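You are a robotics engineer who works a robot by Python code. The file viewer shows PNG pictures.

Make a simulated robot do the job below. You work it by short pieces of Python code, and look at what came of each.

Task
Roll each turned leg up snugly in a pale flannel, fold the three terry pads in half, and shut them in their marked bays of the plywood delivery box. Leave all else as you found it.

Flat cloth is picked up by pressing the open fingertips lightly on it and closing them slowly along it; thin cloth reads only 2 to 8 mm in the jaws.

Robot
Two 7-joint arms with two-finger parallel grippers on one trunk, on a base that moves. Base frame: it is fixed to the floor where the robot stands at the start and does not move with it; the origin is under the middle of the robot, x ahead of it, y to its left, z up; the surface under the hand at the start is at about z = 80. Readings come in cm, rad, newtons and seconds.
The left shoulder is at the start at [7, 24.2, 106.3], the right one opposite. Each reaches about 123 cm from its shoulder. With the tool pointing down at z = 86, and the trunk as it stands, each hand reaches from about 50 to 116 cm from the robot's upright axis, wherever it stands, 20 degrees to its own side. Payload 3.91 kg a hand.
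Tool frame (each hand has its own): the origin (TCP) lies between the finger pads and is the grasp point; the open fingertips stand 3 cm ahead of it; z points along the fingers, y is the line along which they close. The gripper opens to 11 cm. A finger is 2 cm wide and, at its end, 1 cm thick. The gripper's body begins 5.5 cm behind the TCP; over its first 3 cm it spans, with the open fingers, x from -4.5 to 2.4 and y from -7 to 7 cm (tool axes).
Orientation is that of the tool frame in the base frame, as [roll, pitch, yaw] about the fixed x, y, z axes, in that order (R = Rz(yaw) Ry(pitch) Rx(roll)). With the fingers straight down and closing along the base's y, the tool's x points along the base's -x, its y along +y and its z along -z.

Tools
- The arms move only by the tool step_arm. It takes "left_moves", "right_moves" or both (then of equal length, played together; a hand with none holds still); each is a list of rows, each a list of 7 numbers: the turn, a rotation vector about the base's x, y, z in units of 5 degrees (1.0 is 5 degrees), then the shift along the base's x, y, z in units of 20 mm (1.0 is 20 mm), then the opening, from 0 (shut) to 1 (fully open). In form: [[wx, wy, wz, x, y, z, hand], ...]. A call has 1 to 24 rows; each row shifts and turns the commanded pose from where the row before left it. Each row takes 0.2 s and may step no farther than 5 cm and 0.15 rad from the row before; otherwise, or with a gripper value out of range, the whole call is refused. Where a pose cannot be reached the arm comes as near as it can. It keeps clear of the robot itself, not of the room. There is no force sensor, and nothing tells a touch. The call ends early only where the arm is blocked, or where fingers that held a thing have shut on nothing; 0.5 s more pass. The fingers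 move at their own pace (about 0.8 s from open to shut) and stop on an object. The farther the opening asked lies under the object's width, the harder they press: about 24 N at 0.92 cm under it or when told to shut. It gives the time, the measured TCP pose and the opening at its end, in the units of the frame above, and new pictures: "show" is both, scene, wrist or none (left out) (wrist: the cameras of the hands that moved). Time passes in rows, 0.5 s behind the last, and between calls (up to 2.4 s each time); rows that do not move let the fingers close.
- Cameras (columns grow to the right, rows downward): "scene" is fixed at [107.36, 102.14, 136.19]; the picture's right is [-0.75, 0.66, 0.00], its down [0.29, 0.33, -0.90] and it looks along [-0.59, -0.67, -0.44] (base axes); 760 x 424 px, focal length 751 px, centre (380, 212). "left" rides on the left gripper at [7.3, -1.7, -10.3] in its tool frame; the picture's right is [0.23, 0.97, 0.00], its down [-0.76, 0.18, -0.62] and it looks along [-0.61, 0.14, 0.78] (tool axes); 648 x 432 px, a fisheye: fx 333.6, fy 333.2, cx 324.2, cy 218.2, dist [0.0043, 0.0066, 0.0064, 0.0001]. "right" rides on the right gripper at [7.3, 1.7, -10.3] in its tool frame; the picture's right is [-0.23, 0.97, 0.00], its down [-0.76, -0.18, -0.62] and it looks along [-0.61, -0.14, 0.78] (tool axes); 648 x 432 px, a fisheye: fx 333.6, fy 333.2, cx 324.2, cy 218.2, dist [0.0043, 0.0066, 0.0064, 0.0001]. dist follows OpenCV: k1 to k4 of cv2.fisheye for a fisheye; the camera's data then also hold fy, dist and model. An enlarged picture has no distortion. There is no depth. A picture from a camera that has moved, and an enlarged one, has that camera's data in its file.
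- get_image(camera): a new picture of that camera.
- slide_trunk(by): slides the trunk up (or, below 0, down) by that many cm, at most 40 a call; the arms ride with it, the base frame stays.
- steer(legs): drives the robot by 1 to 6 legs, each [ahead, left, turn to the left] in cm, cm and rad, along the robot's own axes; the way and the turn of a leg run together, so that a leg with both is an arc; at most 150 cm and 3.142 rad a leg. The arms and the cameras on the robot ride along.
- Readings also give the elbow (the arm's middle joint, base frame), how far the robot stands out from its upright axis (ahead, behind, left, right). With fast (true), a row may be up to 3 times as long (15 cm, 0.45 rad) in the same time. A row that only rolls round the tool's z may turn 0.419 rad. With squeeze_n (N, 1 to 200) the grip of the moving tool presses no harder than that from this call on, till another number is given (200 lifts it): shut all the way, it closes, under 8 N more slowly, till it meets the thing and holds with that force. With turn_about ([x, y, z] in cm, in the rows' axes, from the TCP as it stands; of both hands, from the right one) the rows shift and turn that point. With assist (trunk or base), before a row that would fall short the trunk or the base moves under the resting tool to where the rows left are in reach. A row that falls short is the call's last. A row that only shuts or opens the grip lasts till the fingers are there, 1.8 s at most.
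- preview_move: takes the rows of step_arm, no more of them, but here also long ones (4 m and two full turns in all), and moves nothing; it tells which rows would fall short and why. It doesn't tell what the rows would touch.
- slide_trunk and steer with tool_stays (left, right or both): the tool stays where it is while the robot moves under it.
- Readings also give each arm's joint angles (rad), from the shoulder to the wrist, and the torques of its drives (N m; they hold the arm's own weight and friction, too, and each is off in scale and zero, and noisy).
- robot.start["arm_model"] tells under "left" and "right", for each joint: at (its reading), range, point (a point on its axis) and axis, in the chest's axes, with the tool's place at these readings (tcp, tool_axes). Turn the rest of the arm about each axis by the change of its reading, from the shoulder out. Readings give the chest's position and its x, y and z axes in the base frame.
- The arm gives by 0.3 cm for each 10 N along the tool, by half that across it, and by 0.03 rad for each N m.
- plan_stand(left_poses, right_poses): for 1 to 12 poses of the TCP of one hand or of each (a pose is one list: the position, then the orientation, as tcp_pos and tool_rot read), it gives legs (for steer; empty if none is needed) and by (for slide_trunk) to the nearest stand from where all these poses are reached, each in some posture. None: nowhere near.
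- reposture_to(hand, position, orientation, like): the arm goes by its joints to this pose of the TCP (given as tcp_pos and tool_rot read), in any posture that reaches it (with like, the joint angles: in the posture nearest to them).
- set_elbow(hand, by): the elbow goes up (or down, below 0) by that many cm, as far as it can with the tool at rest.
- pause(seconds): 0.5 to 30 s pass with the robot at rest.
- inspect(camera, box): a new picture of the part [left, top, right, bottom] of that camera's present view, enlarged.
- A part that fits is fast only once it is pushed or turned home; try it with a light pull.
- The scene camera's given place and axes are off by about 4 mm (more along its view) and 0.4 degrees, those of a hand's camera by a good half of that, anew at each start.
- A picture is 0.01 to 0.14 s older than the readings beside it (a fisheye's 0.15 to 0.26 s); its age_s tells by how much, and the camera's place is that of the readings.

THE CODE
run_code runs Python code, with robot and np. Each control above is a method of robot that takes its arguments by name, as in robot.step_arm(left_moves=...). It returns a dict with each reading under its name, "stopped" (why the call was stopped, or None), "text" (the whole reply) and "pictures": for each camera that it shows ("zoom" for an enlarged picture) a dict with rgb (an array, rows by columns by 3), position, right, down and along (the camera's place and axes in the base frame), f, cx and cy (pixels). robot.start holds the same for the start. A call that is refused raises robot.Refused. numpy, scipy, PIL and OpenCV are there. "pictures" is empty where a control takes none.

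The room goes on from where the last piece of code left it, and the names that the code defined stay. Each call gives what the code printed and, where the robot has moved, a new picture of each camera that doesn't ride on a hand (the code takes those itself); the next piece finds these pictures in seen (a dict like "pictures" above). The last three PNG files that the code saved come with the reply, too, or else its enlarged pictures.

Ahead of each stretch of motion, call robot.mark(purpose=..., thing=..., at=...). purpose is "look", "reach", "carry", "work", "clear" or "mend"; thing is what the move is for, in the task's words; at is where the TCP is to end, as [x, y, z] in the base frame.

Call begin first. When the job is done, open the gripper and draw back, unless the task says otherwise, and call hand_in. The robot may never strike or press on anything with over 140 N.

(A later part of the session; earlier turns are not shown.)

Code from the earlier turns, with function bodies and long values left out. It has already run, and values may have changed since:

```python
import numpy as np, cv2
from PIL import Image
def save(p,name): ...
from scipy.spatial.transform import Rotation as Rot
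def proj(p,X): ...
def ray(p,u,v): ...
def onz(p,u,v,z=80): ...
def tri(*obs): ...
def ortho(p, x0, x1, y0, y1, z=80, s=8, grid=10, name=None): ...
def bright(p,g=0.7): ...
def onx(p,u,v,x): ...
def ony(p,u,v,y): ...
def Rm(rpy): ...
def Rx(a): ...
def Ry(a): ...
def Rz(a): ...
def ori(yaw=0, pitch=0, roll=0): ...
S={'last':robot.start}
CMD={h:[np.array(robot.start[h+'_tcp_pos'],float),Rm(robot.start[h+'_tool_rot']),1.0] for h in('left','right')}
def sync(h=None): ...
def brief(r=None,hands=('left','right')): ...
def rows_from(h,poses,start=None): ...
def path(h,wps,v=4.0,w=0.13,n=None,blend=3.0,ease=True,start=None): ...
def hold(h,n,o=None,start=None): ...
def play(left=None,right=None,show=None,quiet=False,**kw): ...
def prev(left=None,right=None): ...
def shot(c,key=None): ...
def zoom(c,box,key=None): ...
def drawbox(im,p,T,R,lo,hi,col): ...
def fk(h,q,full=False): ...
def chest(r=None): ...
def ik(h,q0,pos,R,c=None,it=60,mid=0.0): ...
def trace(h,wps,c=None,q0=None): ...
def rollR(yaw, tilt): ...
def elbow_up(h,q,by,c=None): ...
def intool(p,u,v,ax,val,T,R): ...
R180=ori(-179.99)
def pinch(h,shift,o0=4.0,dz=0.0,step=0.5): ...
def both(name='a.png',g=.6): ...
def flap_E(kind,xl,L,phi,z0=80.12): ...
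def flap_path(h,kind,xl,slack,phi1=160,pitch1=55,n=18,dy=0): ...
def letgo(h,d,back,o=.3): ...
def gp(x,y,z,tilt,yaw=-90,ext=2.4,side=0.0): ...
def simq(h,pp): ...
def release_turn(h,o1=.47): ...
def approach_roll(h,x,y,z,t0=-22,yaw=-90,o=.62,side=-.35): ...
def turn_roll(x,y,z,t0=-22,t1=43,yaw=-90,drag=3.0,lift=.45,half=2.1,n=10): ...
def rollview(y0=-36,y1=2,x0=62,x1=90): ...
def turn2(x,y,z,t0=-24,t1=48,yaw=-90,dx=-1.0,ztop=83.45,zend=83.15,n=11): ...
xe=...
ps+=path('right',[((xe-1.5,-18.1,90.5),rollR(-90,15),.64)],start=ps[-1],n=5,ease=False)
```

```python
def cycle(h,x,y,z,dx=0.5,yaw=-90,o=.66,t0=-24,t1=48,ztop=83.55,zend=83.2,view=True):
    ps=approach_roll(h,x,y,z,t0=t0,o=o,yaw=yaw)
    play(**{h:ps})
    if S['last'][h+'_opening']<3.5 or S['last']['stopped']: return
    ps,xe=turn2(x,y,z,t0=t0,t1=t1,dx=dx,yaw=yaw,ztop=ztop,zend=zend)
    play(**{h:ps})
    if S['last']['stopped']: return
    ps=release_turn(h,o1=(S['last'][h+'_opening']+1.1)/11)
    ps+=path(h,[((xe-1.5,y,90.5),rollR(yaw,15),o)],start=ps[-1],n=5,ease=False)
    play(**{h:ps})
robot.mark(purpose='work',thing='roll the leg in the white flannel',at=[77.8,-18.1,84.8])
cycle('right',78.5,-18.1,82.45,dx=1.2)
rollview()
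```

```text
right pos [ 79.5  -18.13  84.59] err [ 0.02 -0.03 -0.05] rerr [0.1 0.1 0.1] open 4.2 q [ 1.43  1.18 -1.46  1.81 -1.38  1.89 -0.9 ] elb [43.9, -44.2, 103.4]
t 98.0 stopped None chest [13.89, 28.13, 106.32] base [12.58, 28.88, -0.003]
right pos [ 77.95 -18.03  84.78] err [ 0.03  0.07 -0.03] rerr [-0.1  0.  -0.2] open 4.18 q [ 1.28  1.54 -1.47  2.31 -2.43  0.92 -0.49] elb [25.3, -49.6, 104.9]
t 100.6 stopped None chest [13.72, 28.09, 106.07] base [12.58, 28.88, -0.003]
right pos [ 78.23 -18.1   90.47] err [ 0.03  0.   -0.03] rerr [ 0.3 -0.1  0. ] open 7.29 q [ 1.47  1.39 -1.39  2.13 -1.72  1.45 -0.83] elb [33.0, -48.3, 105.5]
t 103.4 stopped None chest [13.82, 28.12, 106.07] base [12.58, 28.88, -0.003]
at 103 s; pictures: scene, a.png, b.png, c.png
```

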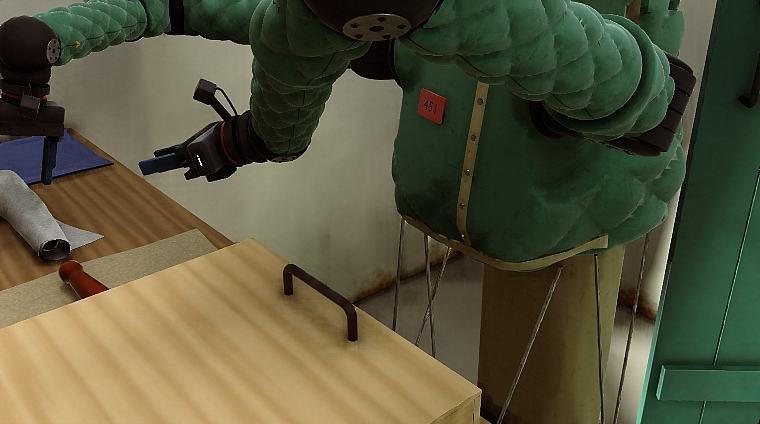

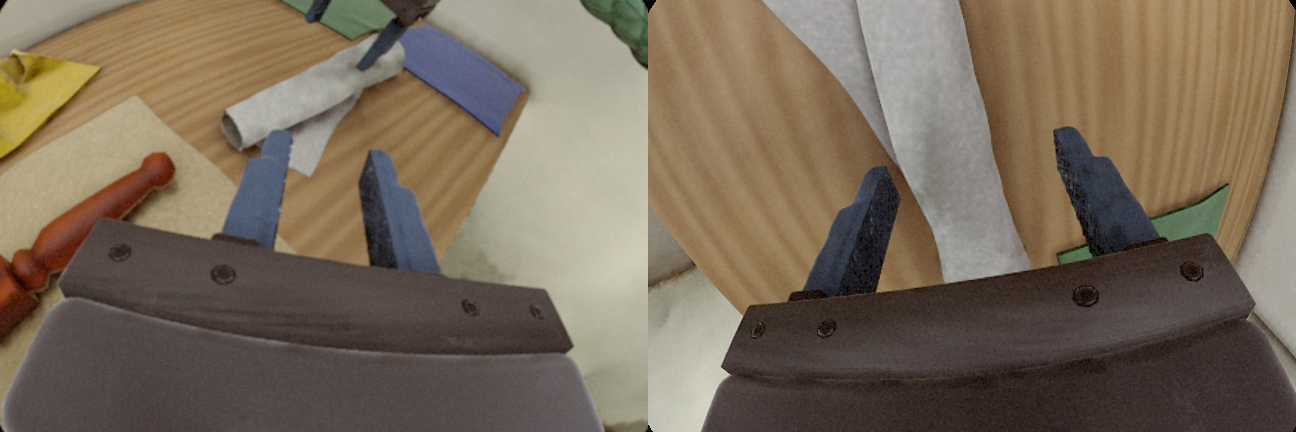

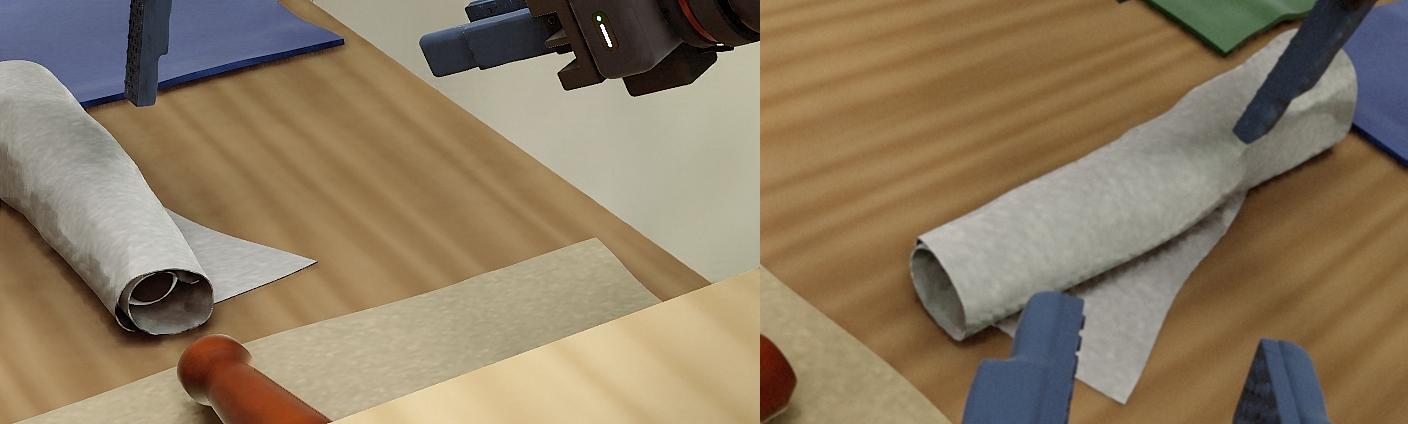

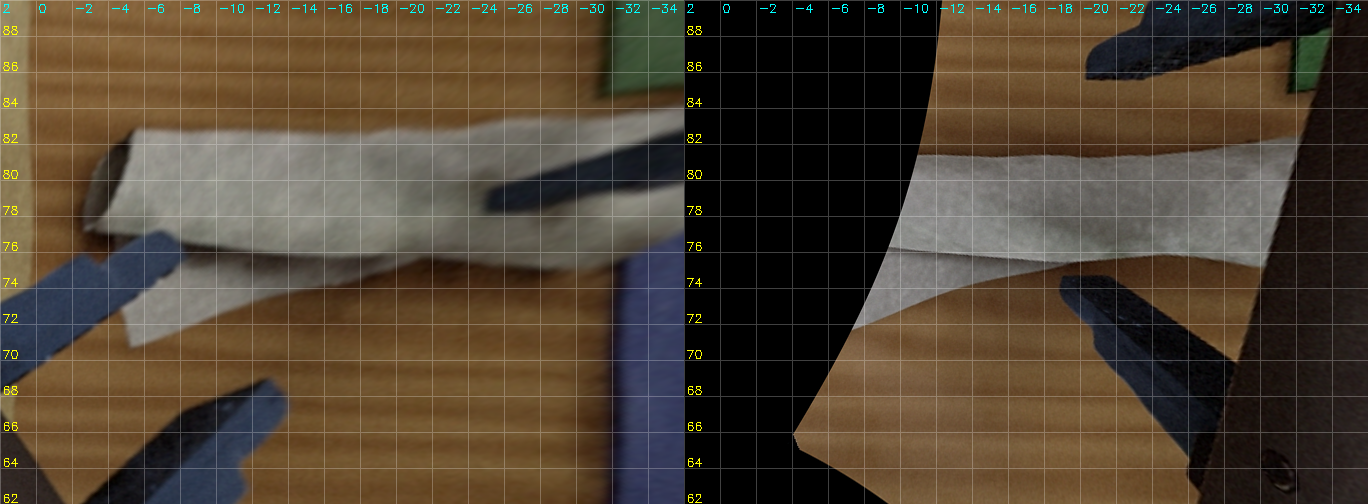

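```python
robot.mark(purpose='work',thing='roll the leg in the white flannel',at=[77.8,-18.1,84.8])
cycle('right',78.4,-18.1,82.5,dx=1.3)
rollview()
```

```text
right pos [ 79.43 -18.08  84.67] err [ 0.05  0.02 -0.02] rerr [-0.1  0.1  0.1] open 4.28 q [ 1.44  1.18 -1.46  1.82 -1.38  1.9  -0.9 ] elb [43.9, -44.2, 103.3]
t 107.0 stopped None chest [13.89, 28.13, 106.07] base [12.58, 28.88, -0.003]
right pos [ 77.91 -18.09  84.75] err [-0.01  0.01 -0.06] rerr [ 0.2 -0.2 -0.1] open 4.24 q [ 1.23  1.54 -1.42  2.31 -2.43  0.91 -0.49] elb [25.1, -49.6, 104.9]
t 109.6 stopped None chest [13.72, 28.09, 106.07] base [12.58, 28.88, -0.003]
right pos [ 78.28 -18.12  90.44] err [ 0.08 -0.02 -0.06] rerr [ 0.  -0.1  0.1] open 7.25 q [ 1.44  1.39 -1.35  2.13 -1.73  1.46 -0.83] elb [33.1, -48.3, 105.2]
t 112.4 stopped None chest [13.83, 28.11, 106.14] base [12.58, 28.88, -0.003]
at 112 s; pictures: scene, a.png, b.png, c.png
```

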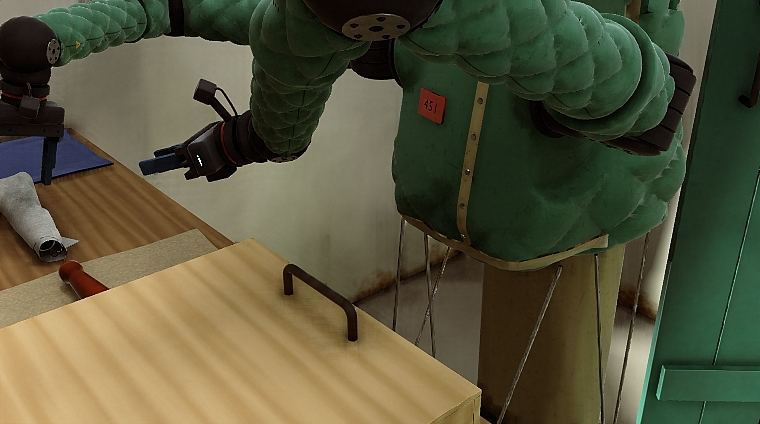

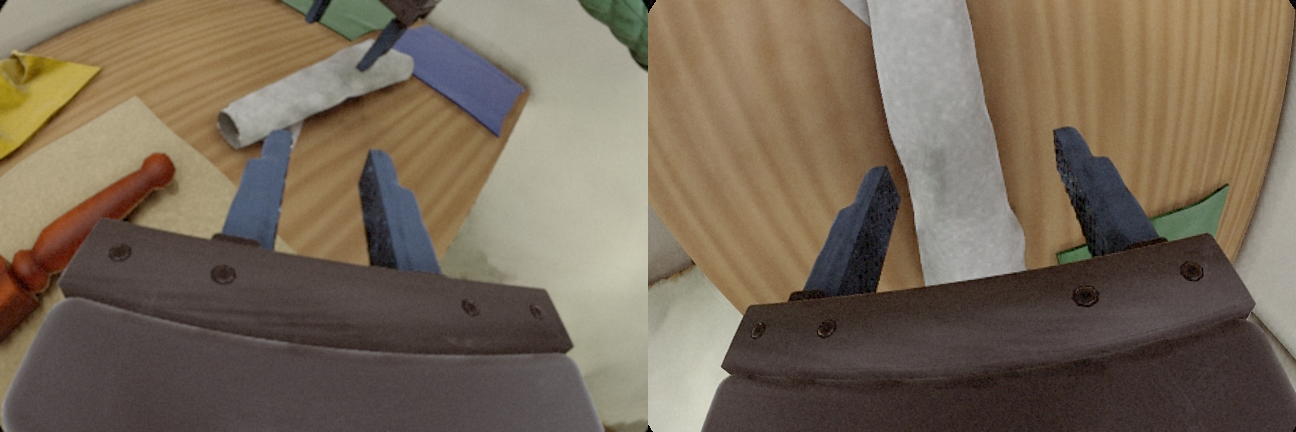

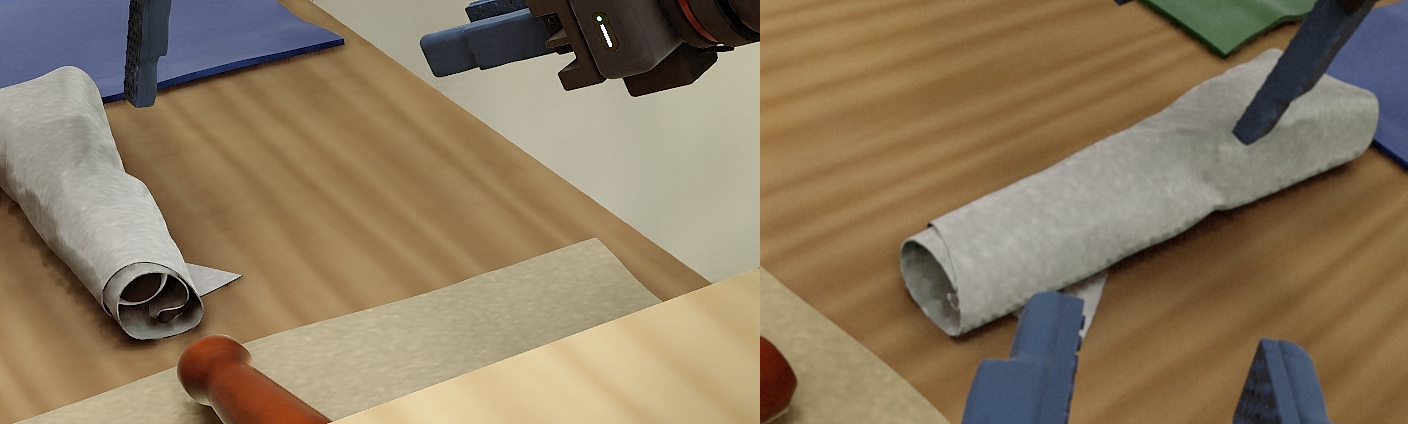

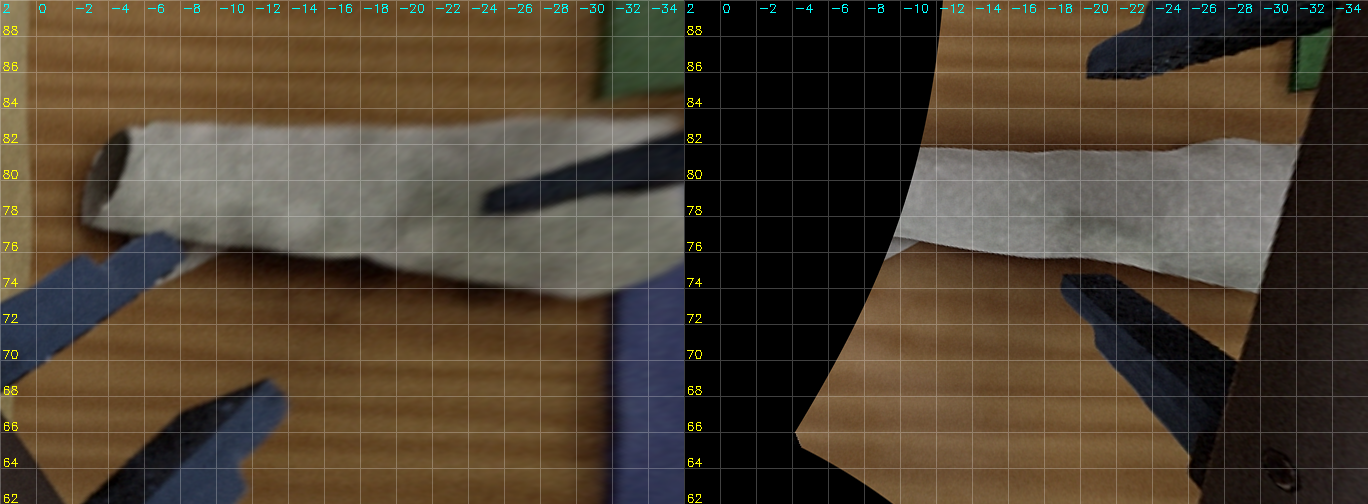

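```python
robot.mark(purpose='reach',thing='far corners of the beige flannel',at=[93.1,22.9,86.5])
pl=path('left',[((86,20,95),Ry(-15)@ori(-190),.365),((93.1,22.7,87),R180,.365)],v=3.5,w=.125)
pr=path('right',[((86,-9,93),ori(-150),.45),((93.2,2.8,87),R180,.365)],n=len(pl))
prev(left=pl,right=pr); simq('left',pl); simq('right',pr)
print(min(np.linalg.norm(a[0]-b[0]) for a,b in zip(pl,pr)), len(pl))
play(left=pl,right=pr)
pL,pR=both()
Image.fromarray(np.hstack([ortho(bright(pL,.6),82,100,12,32,z=80.15,s=30,grid=2),ortho(bright(pR,.6),82,100,-8,12,z=80.15,s=30,grid=2)])).save('b.png')
print(S['last']['left_joint torques'],S['last']['right_joint torques'])
```

```text
every row is in reach
left q [ 2.11  0.15 -2.35  1.58  2.23 -0.98 -2.14] elbow [ 68.  57. 132.] min [ 57.  53. 130.] max [ 69.  60. 146.] wrist [ 93.  23. 106.] e 0.00
right q [ 1.44  0.82 -1.39  1.73 -1.65  1.68  0.9 ] elbow [ 59. -34. 101.] min [ 35. -49. 101.] max [ 59. -34. 104.] wrist [ 93.   3. 106.] e 0.00
19.900251254695252 15
left pos [93.11 22.62 87.  ] err [ 0.01 -0.08  0.  ] rerr [ 0.   0.2 -0. ] open 3.89 q [ 2.02  0.23 -2.18  1.6   2.05 -1.1  -2.03] elb [68.9, 62.2, 127.6]
right pos [93.25  2.84 87.05] err [0.05 0.04 0.05] rerr [-0.2  0.3 -0. ] open 4.09 q [ 1.44  0.84 -1.38  1.75 -1.65  1.68  0.9 ] elb [58.5, -33.5, 102.0]
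t 116.0 stopped None chest [14.07, 28.28, 106.13] base [12.57, 28.88, -0.003]
[66.19, 2.2, 21.21, -6.97, 0.12, -0.19, -0.09] [40.24, 1.97, 21.25, -3.13, -0.03, 0.37, 0.45]
at 116 s; pictures: scene, a.png, b.png
```

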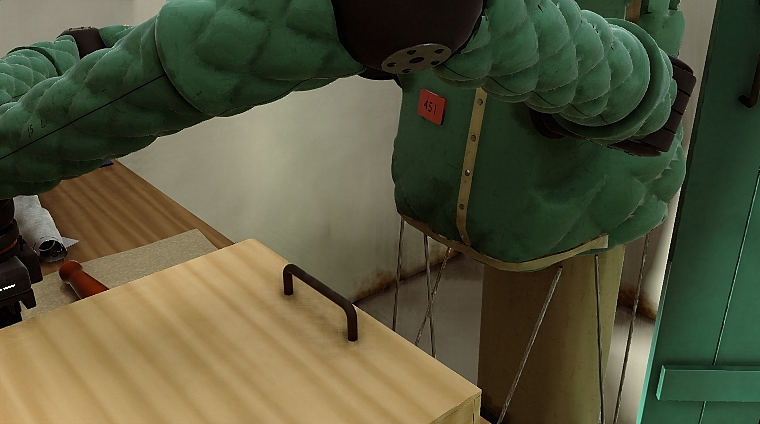

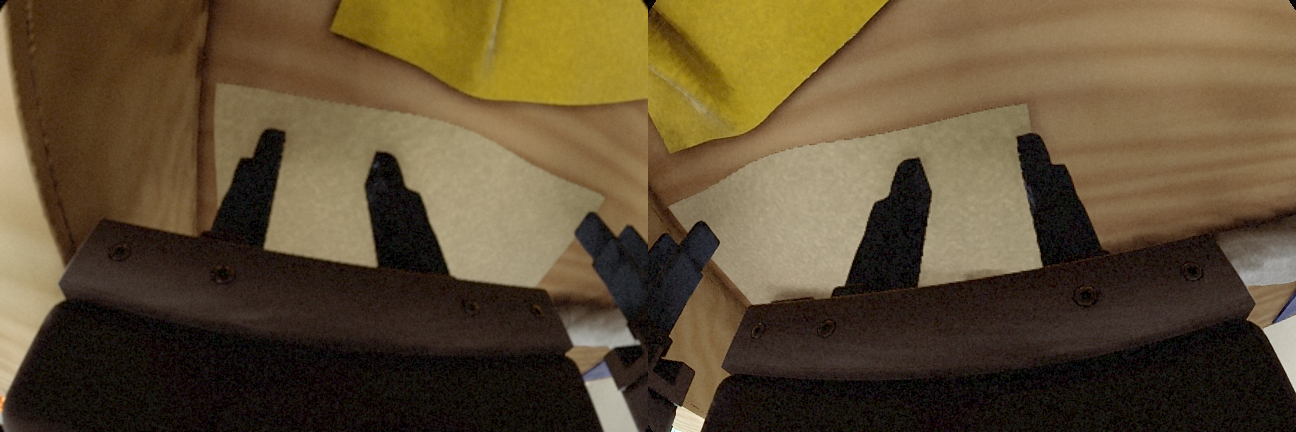

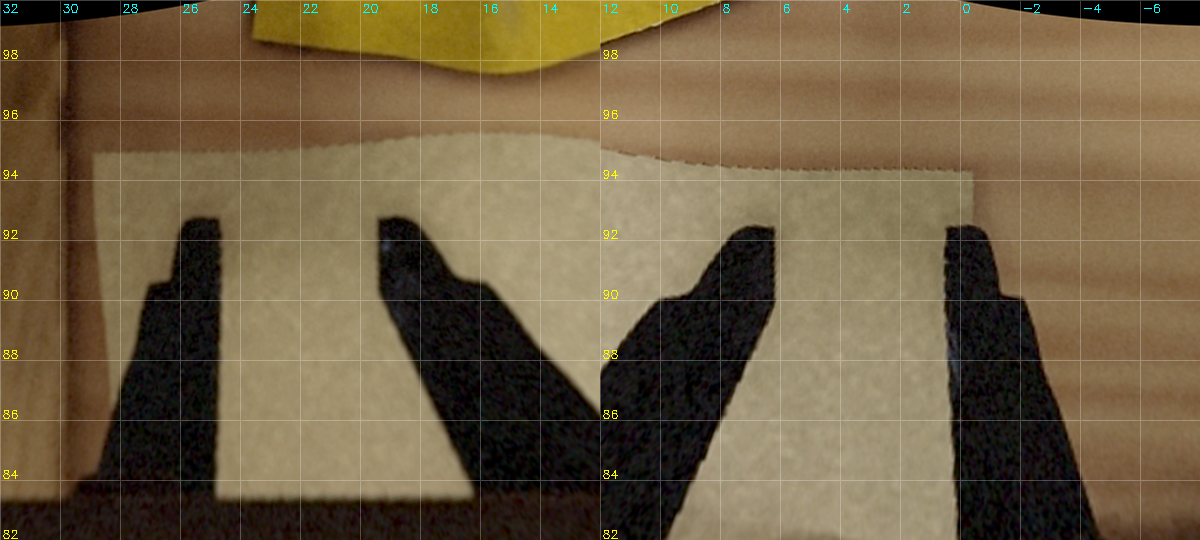

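```python
robot.mark(purpose='work',thing='pinch the beige flannel\'s far corners',at=[93.4,21.5,83.05])
pl=path('left',[((93.4,22.75,83.08),R180,3.5/11)],n=5); pr=path('right',[((92.95,2.6,83.08),R180,3.5/11)],n=5)
play(left=pl,right=pr)
print(S['last']['left_joint torques'],S['last']['right_joint torques'])
if not S['last']['stopped']:
    play(left=pinch('left',(0,-1.3,0),o0=3.5,dz=-.04),right=pinch('right',(0,1.3,0),o0=3.5,dz=-.04))
pL,pR=both()
```

```text
left pos [93.5  22.72 83.12] err [ 0.1  -0.03  0.04] rerr [ 0.1  0.3 -0. ] open 3.49 q [ 1.98  0.22 -2.2   1.58  2.02 -1.07 -2.02] elb [69.9, 61.5, 125.5]
right pos [93.02  2.67 83.16] err [0.07 0.07 0.08] rerr [-0.1 -0.1  0.1] open 3.4 q [ 1.41  0.85 -1.41  1.76 -1.68  1.62  0.9 ] elb [58.1, -33.8, 100.6]
t 118.1 stopped None chest [14.07, 28.31, 106.13] base [12.58, 28.88, -0.003]
[65.47, 0.89, 20.2, -6.35, 0.16, -0.02, -0.02] [38.28, 3.52, 20.72, -3.0, 0.02, 0.6, 0.14]
left pos [93.46 21.39 83.12] err [ 0.06 -0.06  0.08] rerr [ 0.1  0.1 -0.1] open 0.19 q [ 1.97  0.2  -2.19  1.57  2.01 -1.07 -2.01] elb [70.2, 60.6, 125.21]
right pos [93.05  3.97 83.16] err [0.1  0.07 0.12] rerr [0.1 0.1 0.1] open 0.19 q [ 1.41  0.83 -1.41  1.76 -1.68  1.63  0.91] elb [58.7, -33.1, 100.5]
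t 119.8 stopped None chest [14.08, 28.3, 106.13] base [12.58, 28.88, -0.003]
at 120 s; pictures: scene, a.png
```

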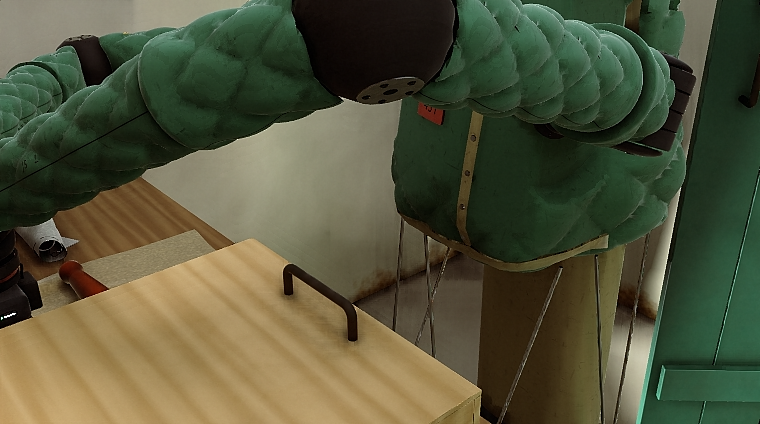

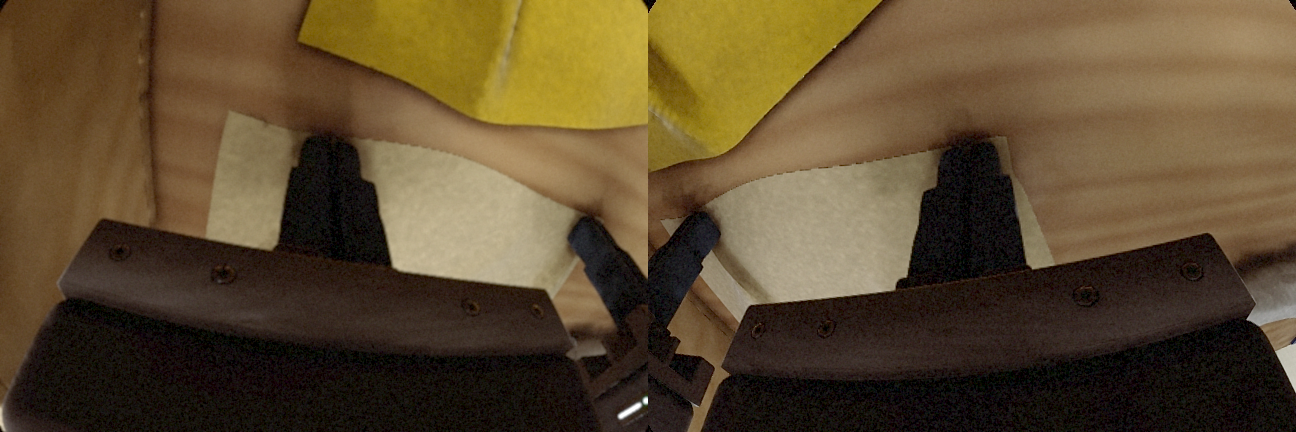

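```python
def flap_path2(h,kind,xl,slack,Eend,pitch1,phi1=168,n=17,m=4):
    ps=flap_path(h,kind,xl,slack,phi1=phi1,pitch1=pitch1*.92,n=n+2)[:-2]
    R0=CMD[h][1]; e=np.array([-1.0,0,3.0]); p,R,_=ps[-1]; E0=p+R@e
    pit0=np.degrees(np.linalg.norm(Rot.from_matrix(R@R0.T).as_rotvec()))
    E1=np.array([Eend[0],E0[1],Eend[1]]); C=np.array([min(E0[0],E1[0])-1.0,E0[1],(E0[2]+E1[2])/2+.3])
    for f in np.array([.3,.58,.83,1]):
        E=(1-f)**2*E0+2*f*(1-f)*C+f*f*E1; R=Ry(-(pit0+(pitch1-pit0)*f))@R0
        ps.append((E-R@e,R,0.0))
    return ps
pl=flap_path2('left','block',80.05,0.3,(76.3,83.1),50); pr=flap_path2('right',1.8,80.05,1.2,(76.4,81.4),42)
for a_,b_ in list(zip(pl,pr))[-7:]: print(np.round(a_[0]+a_[1]@[-1,0,3],1),np.round(b_[0]+b_[1]@[-1,0,3],1))
prev(left=pl,right=pr); simq('left',pl); simq('right',pr)
```

```text
[77.7 21.4 88.3] [76.6  3.9 87.6]
[77.1 21.4 87.5] [76.   3.9 86.8]
[76.6 21.4 86.6] [75.5  3.9 85.9]
[76.  21.4 85.7] [75.2  3.9 84.7]
[75.9 21.4 84.7] [75.3  3.9 83.5]
[76.  21.4 83.8] [75.8  3.9 82.3]
[76.3 21.4 83.1] [76.4  3.9 81.4]
every row is in reach
left q [ 2.26  0.03 -2.36  2.27  0.86 -1.14 -0.65] elbow [ 64.  51. 139.] min [ 60.  51. 125.] max [ 70.  61. 143.] wrist [60. 21. 98.] e 0.00
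right q [ 1.3   1.12 -1.46  2.44 -2.47  1.41  1.37] elbow [ 46. -43.  99.] min [ 46. -44.  99.] max [ 59. -34. 103.] wrist [62.  4. 98.] e 0.00
at 120 s; pictures: scene
```

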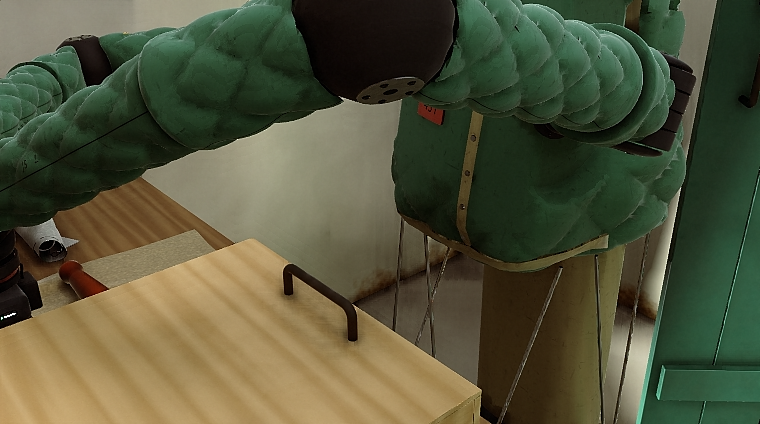

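```python
pr=flap_path2('right',1.8,80.05,1.2,(76.4,81.4),38)
robot.mark(purpose='work',thing='beige flannel edge over the leg',at=[float(x) for x in pl[-1][0]])
play(left=pl,right=pr)
pL,pR=both()
z=zoom('scene',[10,190,190,330]); save(bright(z,.7),'b.png')
```

```text
left pos [74.63 21.45 85.89] err [-0.01  0.    0.1 ] rerr [-0.2  0.1 -0.3] open 0.19 q [ 2.23  0.06 -2.32  2.27  0.86 -1.19 -0.7 ] elb [64.4, 53.3, 137.2]
right pos [75.35  3.96 84.4 ] err [0.01 0.06 0.02] rerr [ 0.1  0.1 -0.1] open 0.19 q [ 1.31  1.12 -1.44  2.43 -2.38  1.42  1.34] elb [45.9, -42.8, 99.6]
t 124.4 stopped None chest [13.79, 28.2, 106.05] base [12.58, 28.88, -0.003]
at 125 s; pictures: scene, a.png, b.png
```

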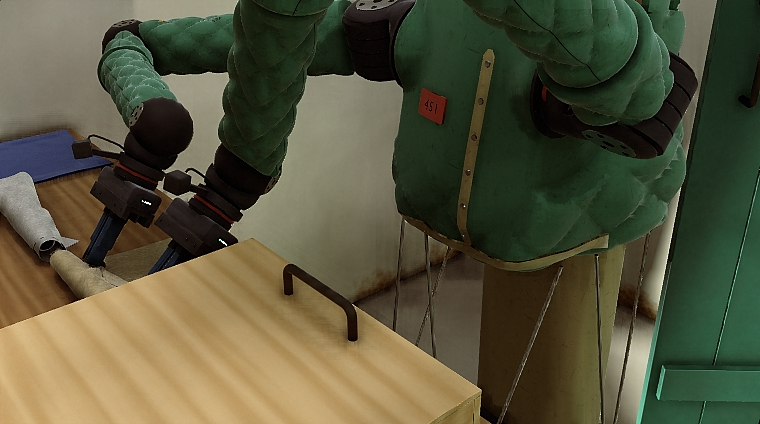

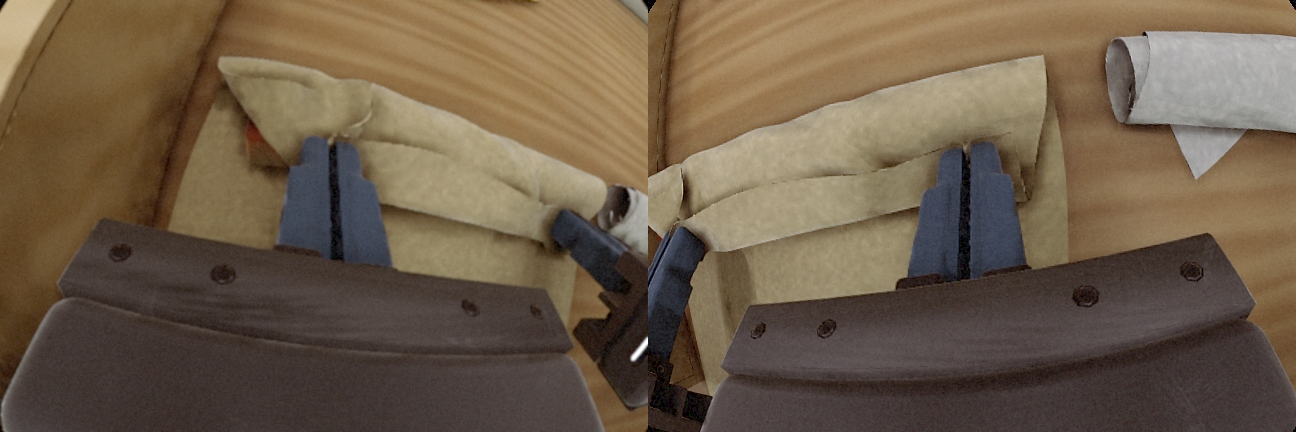

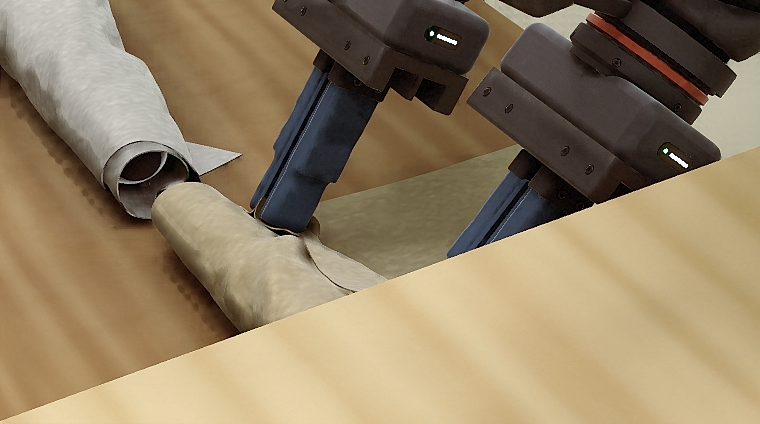

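```python
robot.mark(purpose='clear',thing='beige flannel edge',at=[71,21.4,93])
def letgo2(h,back,o=.3,R2=None):
    p,R,_=CMD[h]
    ps=[(p+[-.1,0,0],R,o)]*3
    ps+=path(h,[(p+[-1.6,0,.7],R,o),(p+np.array(back),R2 if R2 is not None else R,o)],start=ps[-1],n=6,blend=1)
    return ps
pl=letgo2('left',(-4,0,7)); pr=letgo2('right',(-1,0,8),R2=Ry(-30)@R180)
prev(left=pl,right=pr); simq('left',pl); simq('right',pr)
play(left=pl,right=pr)
pL,pR=both()
z=zoom('left',[180,0,420,200]); z2_=zoom('right',[0,30,420,260])
Image.fromarray(np.hstack([bright(z,.8)['rgb'],bright(z2_,.8)['rgb']])).save('b.png')
Image.fromarray(np.hstack([ortho(bright(pL,.9),66,88,-4,34,z=82.2,s=18,grid=2),ortho(bright(pR,.9),66,88,-4,34,z=82.2,s=18,grid=2)])).save('c.png')
```

```text
every row is in reach
left q [ 2.35  0.1  -2.24  2.35  0.99 -1.18 -0.73] elbow [ 60.  54. 143.] min [ 60.  53. 137.] max [ 65.  54. 143.] wrist [ 56.  21. 105.] e 0.00
right q [ 1.44  1.09 -1.35  2.4  -2.04  1.54  1.28] elbow [ 48. -43. 103.] min [ 46. -43.  99.] max [ 48. -43. 103.] wrist [ 65.   4. 109.] e 0.00
left pos [70.74 21.36 92.79] err [ 0.1  -0.09 -0.  ] rerr [-0.1  0.4 -0.2] open 3.3 q [ 2.35  0.09 -2.22  2.35  1.   -1.18 -0.74] elb [59.9, 54.9, 142.8]
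right pos [74.45  4.   92.44] err [0.11 0.1  0.06] rerr [-0.2 -0.   0. ] open 3.3 q [ 1.44  1.1  -1.35  2.41 -2.04  1.54  1.28] elb [47.4, -42.4, 103.5]
t 127.5 stopped None chest [13.81, 28.2, 106.08] base [12.58, 28.88, -0.003]
at 128 s; pictures: scene, a.png, b.png, c.png
```

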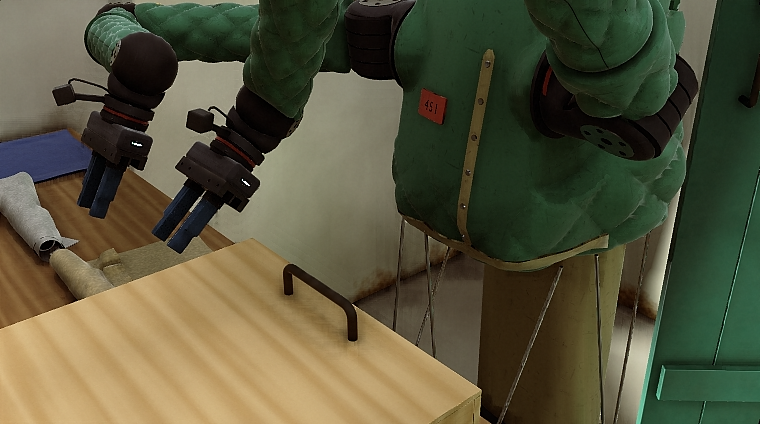

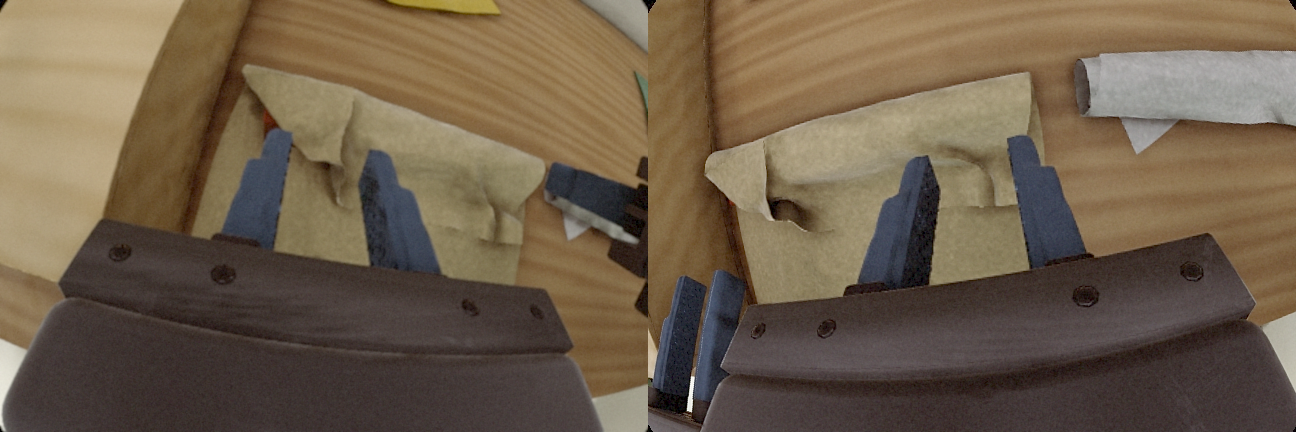

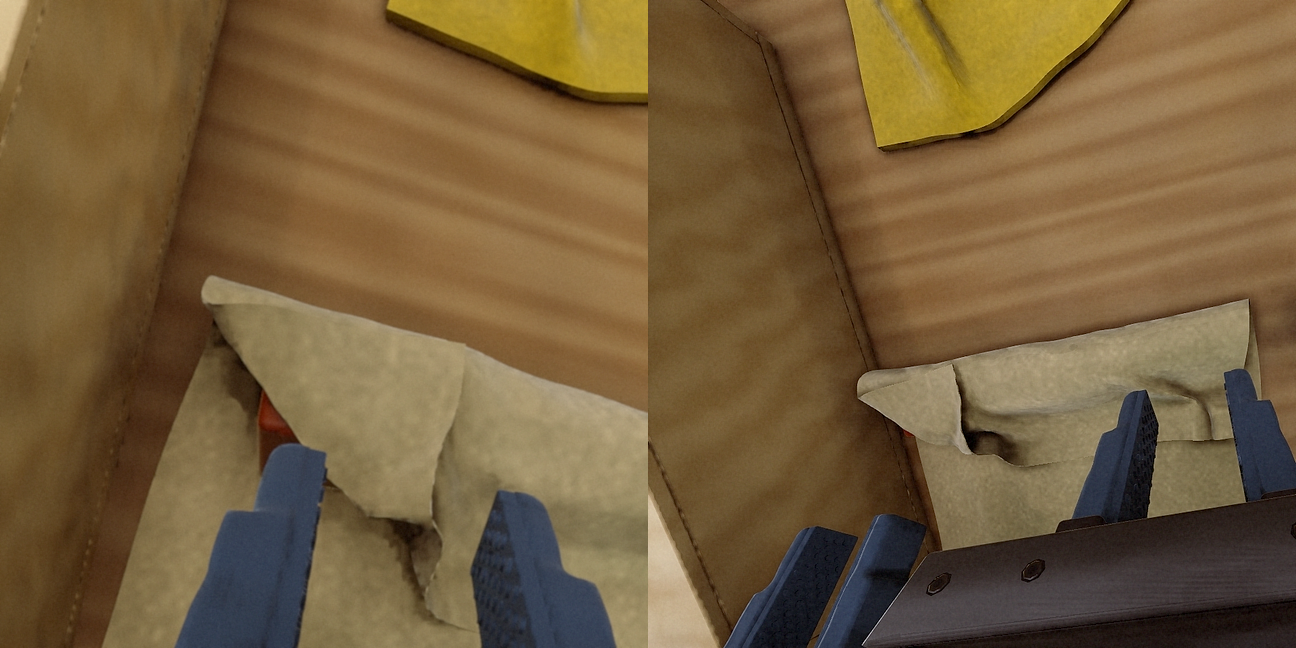

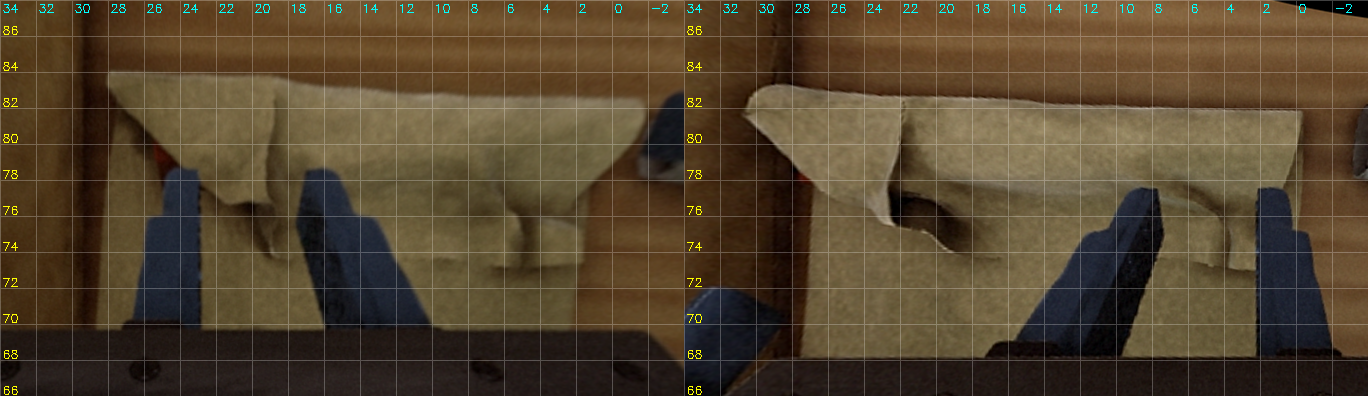

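```python
RRw=Rz(45)@Ry(-58)@R180
pr=path('right',[((73,-6,97),RRw,.3)],v=3,w=.12)
g0=gp(80.15,15.5,82.15,-22,side=-.3); g1=gp(80.15,15.5,82.15,-16,ext=7.5,side=-.3)
pl=path('left',[((77,18,95),rollR(-125,15),.5),(g1[0],g1[1],.57),(g0[0],g0[1],.57)],v=3,w=.135,blend=2)
g=gp(80.15,15.5,82.15,-22); pl+=[(g[0],g[1],.45)]+[(g[0],g[1],0.0)]*3
print(len(pl),len(pr)); prev(left=pl,right=pr+[pr[-1]]*(len(pl)-len(pr))); simq('left',pl);simq('right',pr)
def hand_pts(p,R):
    import itertools
    B=[((-2.4,-6.3,-11),(2.4,6.3,-5.5)),((-4.5,-2,-9),(0,2,-5.5)),((5.3,-3.5,-13),(9.3,3.5,-9.5)),((-4.5,-4.5,-24),(4.5,4.5,-11)),((-1,-4.5,-5.5),(1,4.5,3))]
    C=np.vstack([np.array(list(itertools.product(*[np.linspace(a,b,3) for a,b in zip(lo,hi)]))) for lo,hi in B])
    return p+C@R.T
def box_clear(ps,lo=(65.3,29.8,80),hi=(107.7,68.2,92.4)):
    m=1e9
    for p,R,_ in ps:
        X=hand_pts(p,R); d=np.linalg.norm(np.maximum(0,np.maximum(np.array(lo)-X,X-np.array(hi))),axis=1); m=min(m,d.min())
    return round(m,1)
def hand_clear(pl,pr):
    n=max(len(pl),len(pr)); m=1e9
    for i in range(n):
        a=pl[min(i,len(pl)-1)];b=pr[min(i,len(pr)-1)]
        m=min(m,np.linalg.norm(hand_pts(a[0],a[1])[:,None]-hand_pts(b[0],b[1])[None],axis=2).min())
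    return round(m,1)
print(box_clear(pl),hand_clear(pl,pr))
```

```text
22 9
every row is in reach
left q [ 1.88  0.19 -2.05  1.62  2.27 -1.29 -0.42] elbow [ 72.  59. 121.] min [ 61.  55. 121.] max [ 72.  62. 142.] wrist [ 88.  16. 102.] e 0.00
right q [ 1.35  1.56 -1.32  2.36 -1.58  0.59  0.02] elbow [ 24. -51. 106.] min [ 24. -51. 103.] max [ 46. -44. 106.] wrist [ 62. -17. 107.] e 0.00
3.4 5.9
at 128 s; pictures: scene
```

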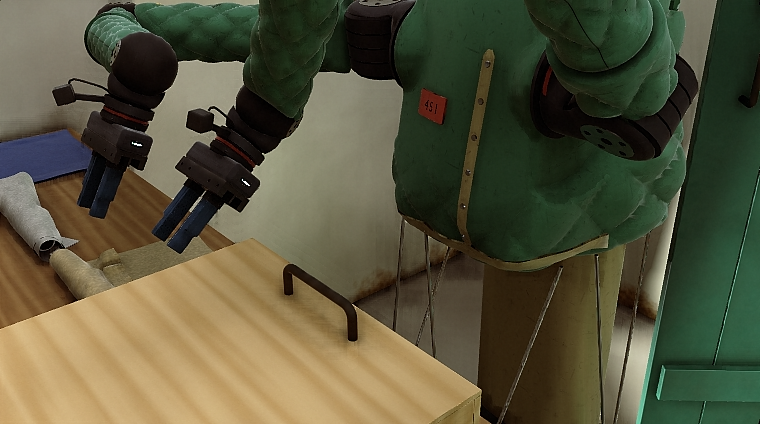

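```python
robot.mark(purpose='reach',thing='leg in the beige flannel',at=[float(x) for x in g[0]])
play(left=pl,right=pr)
def rollviewB(y0=-4,y1=34,x0=62,x1=90):
    pL,pR=both()
    z=zoom('scene',[10,190,190,330]); zl=zoom('right',[150,0,450,230])
    Image.fromarray(np.hstack([np.vstack([bright(z,.7)['rgb'],np.zeros((224,760,3),np.uint8)]),bright(zl,.8)['rgb']])).save('b.png')
    Image.fromarray(np.hstack([ortho(bright(pL,.9),x0,x1,y0,y1,z=82.2,s=18,grid=2),ortho(bright(pR,.9),x0,x1,y0,y1,z=82.2,s=18,grid=2)])).save('c.png')
rollviewB()
```

```text
left pos [81.1  15.47 84.4 ] err [ 0.05 -0.03  0.02] rerr [-0.1 -0.   0. ] open 4.12 q [ 1.89  0.19 -2.04  1.63  2.27 -1.28 -0.4 ] elb [71.5, 59.6, 121.5]
right pos [73.07 -5.95 97.07] err [0.07 0.05 0.07] rerr [-0.   0.2 -0. ] open 3.3 q [ 1.33  1.58 -1.29  2.37 -1.56  0.59  0.01] elb [23.2, -49.8, 106.3]
t 132.5 stopped None chest [13.8, 28.12, 105.99] base [12.58, 28.88, -0.003]
at 133 s; pictures: scene, a.png, b.png, c.png
```

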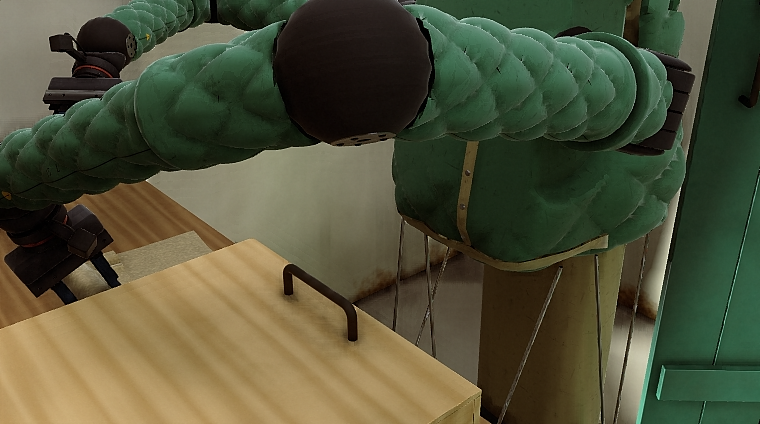

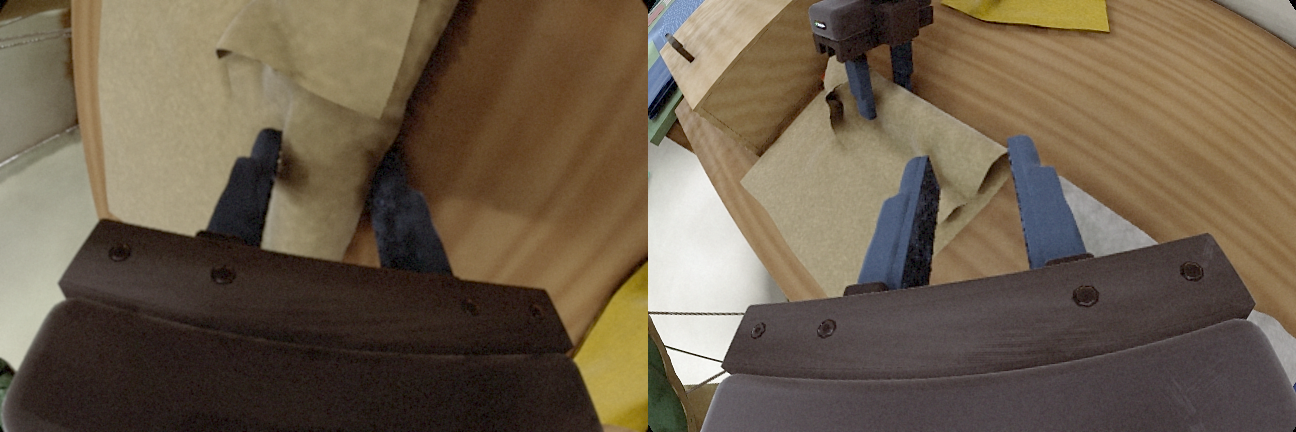

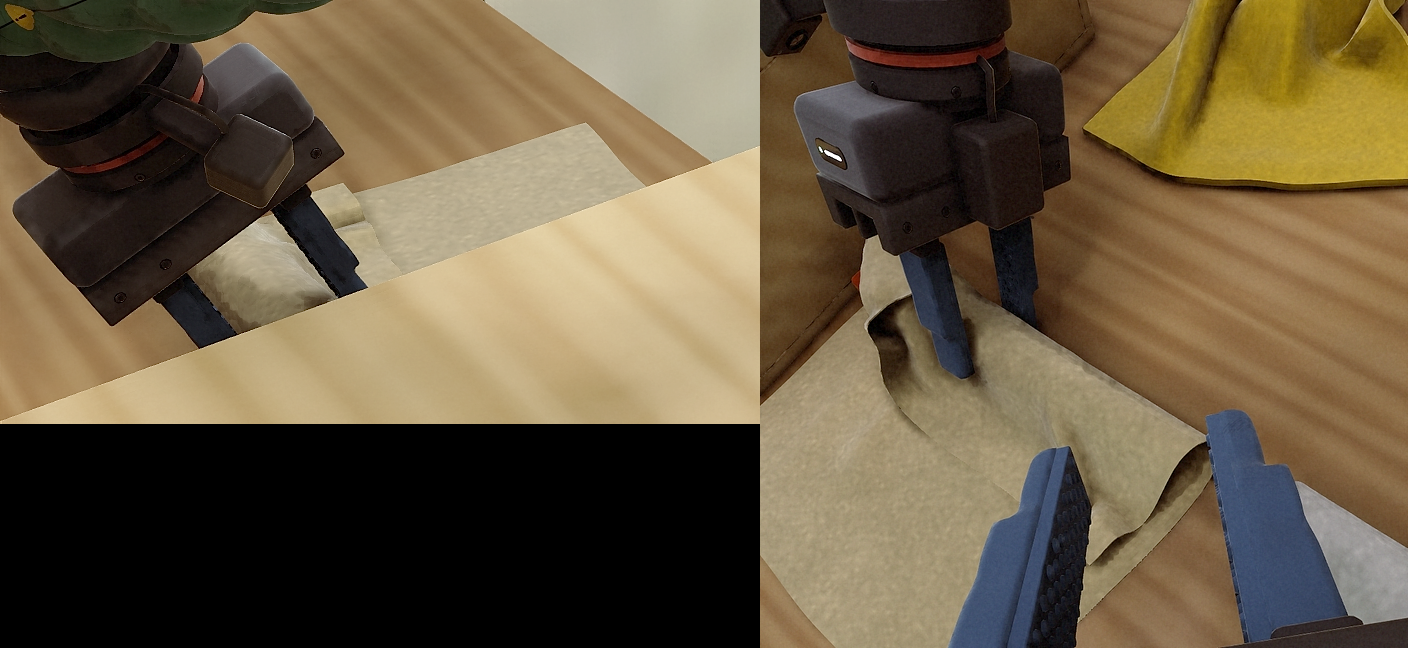

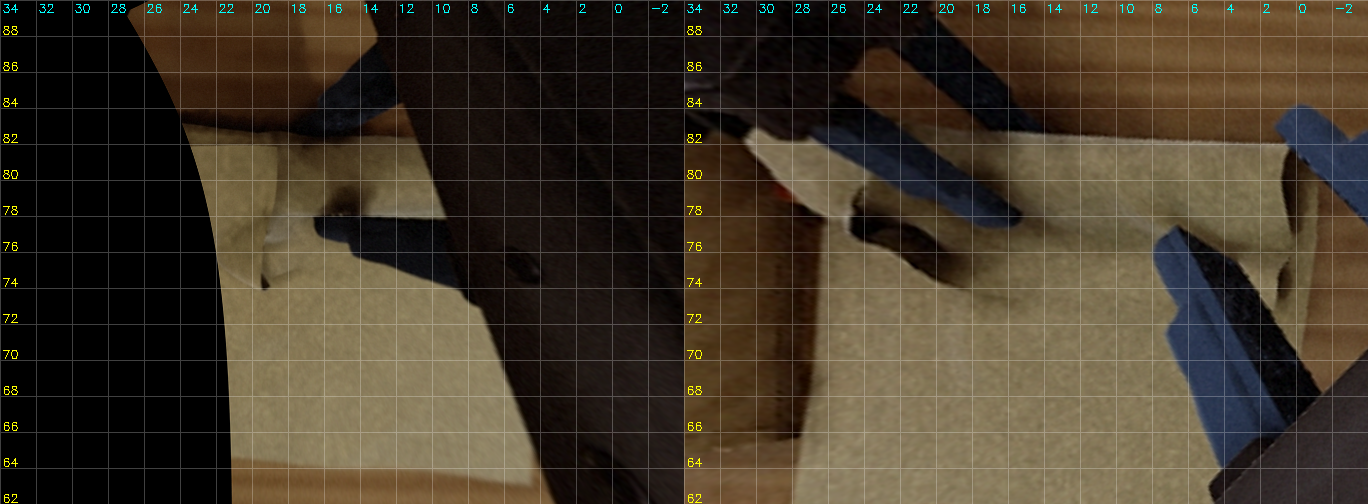

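```python
ps,xe=turn_roll(80.15,15.5,82.15,t1=46,drag=2.5,lift=.2,half=2.05,n=11)
robot.mark(purpose='work',thing='roll the leg in the beige flannel',at=[float(v) for v in ps[-1][0]])
print(box_clear(ps),hand_clear(ps,[CMD['right']])); simq('left',ps)
play(left=ps)
if not S['last']['stopped']:
    ps=release_turn('left')
    ps+=path('left',[((xe-1.5,15.5,90.5),rollR(-90,15),.62)],start=ps[-1],n=5,ease=False)
    play(left=ps)
print(xe); rollviewB()
```

```text
5.0 11.7
left q [ 2.25 -0.07 -2.35  2.11  0.99 -1.01  0.84] elbow [ 64.  45. 138.] min [ 64.  45. 122.] max [ 71.  59. 138.] wrist [64. 15. 98.] e 0.00
left pos [77.76 15.49 84.55] err [ 0.02 -0.01  0.06] rerr [-0.2 -0.1 -0.2] open 4.14 q [ 2.2  -0.02 -2.3   2.12  0.97 -1.09  0.8 ] elb [65.1, 48.8, 136.1]
t 135.2 stopped None chest [13.72, 28.05, 106.14] base [12.58, 28.88, -0.003]
left pos [78.   15.44 90.52] err [ 0.03 -0.06  0.02] rerr [-0.1  0.1 -0.2] open 6.85 q [ 2.19  0.15 -2.14  1.96  1.74 -0.97  0.09] elb [65.1, 57.8, 135.9]
t 138.1 stopped None chest [13.72, 28.09, 106.12] base [12.58, 28.88, -0.003]
79.46721661464072
at 138 s; pictures: scene, a.png, b.png, c.png
```

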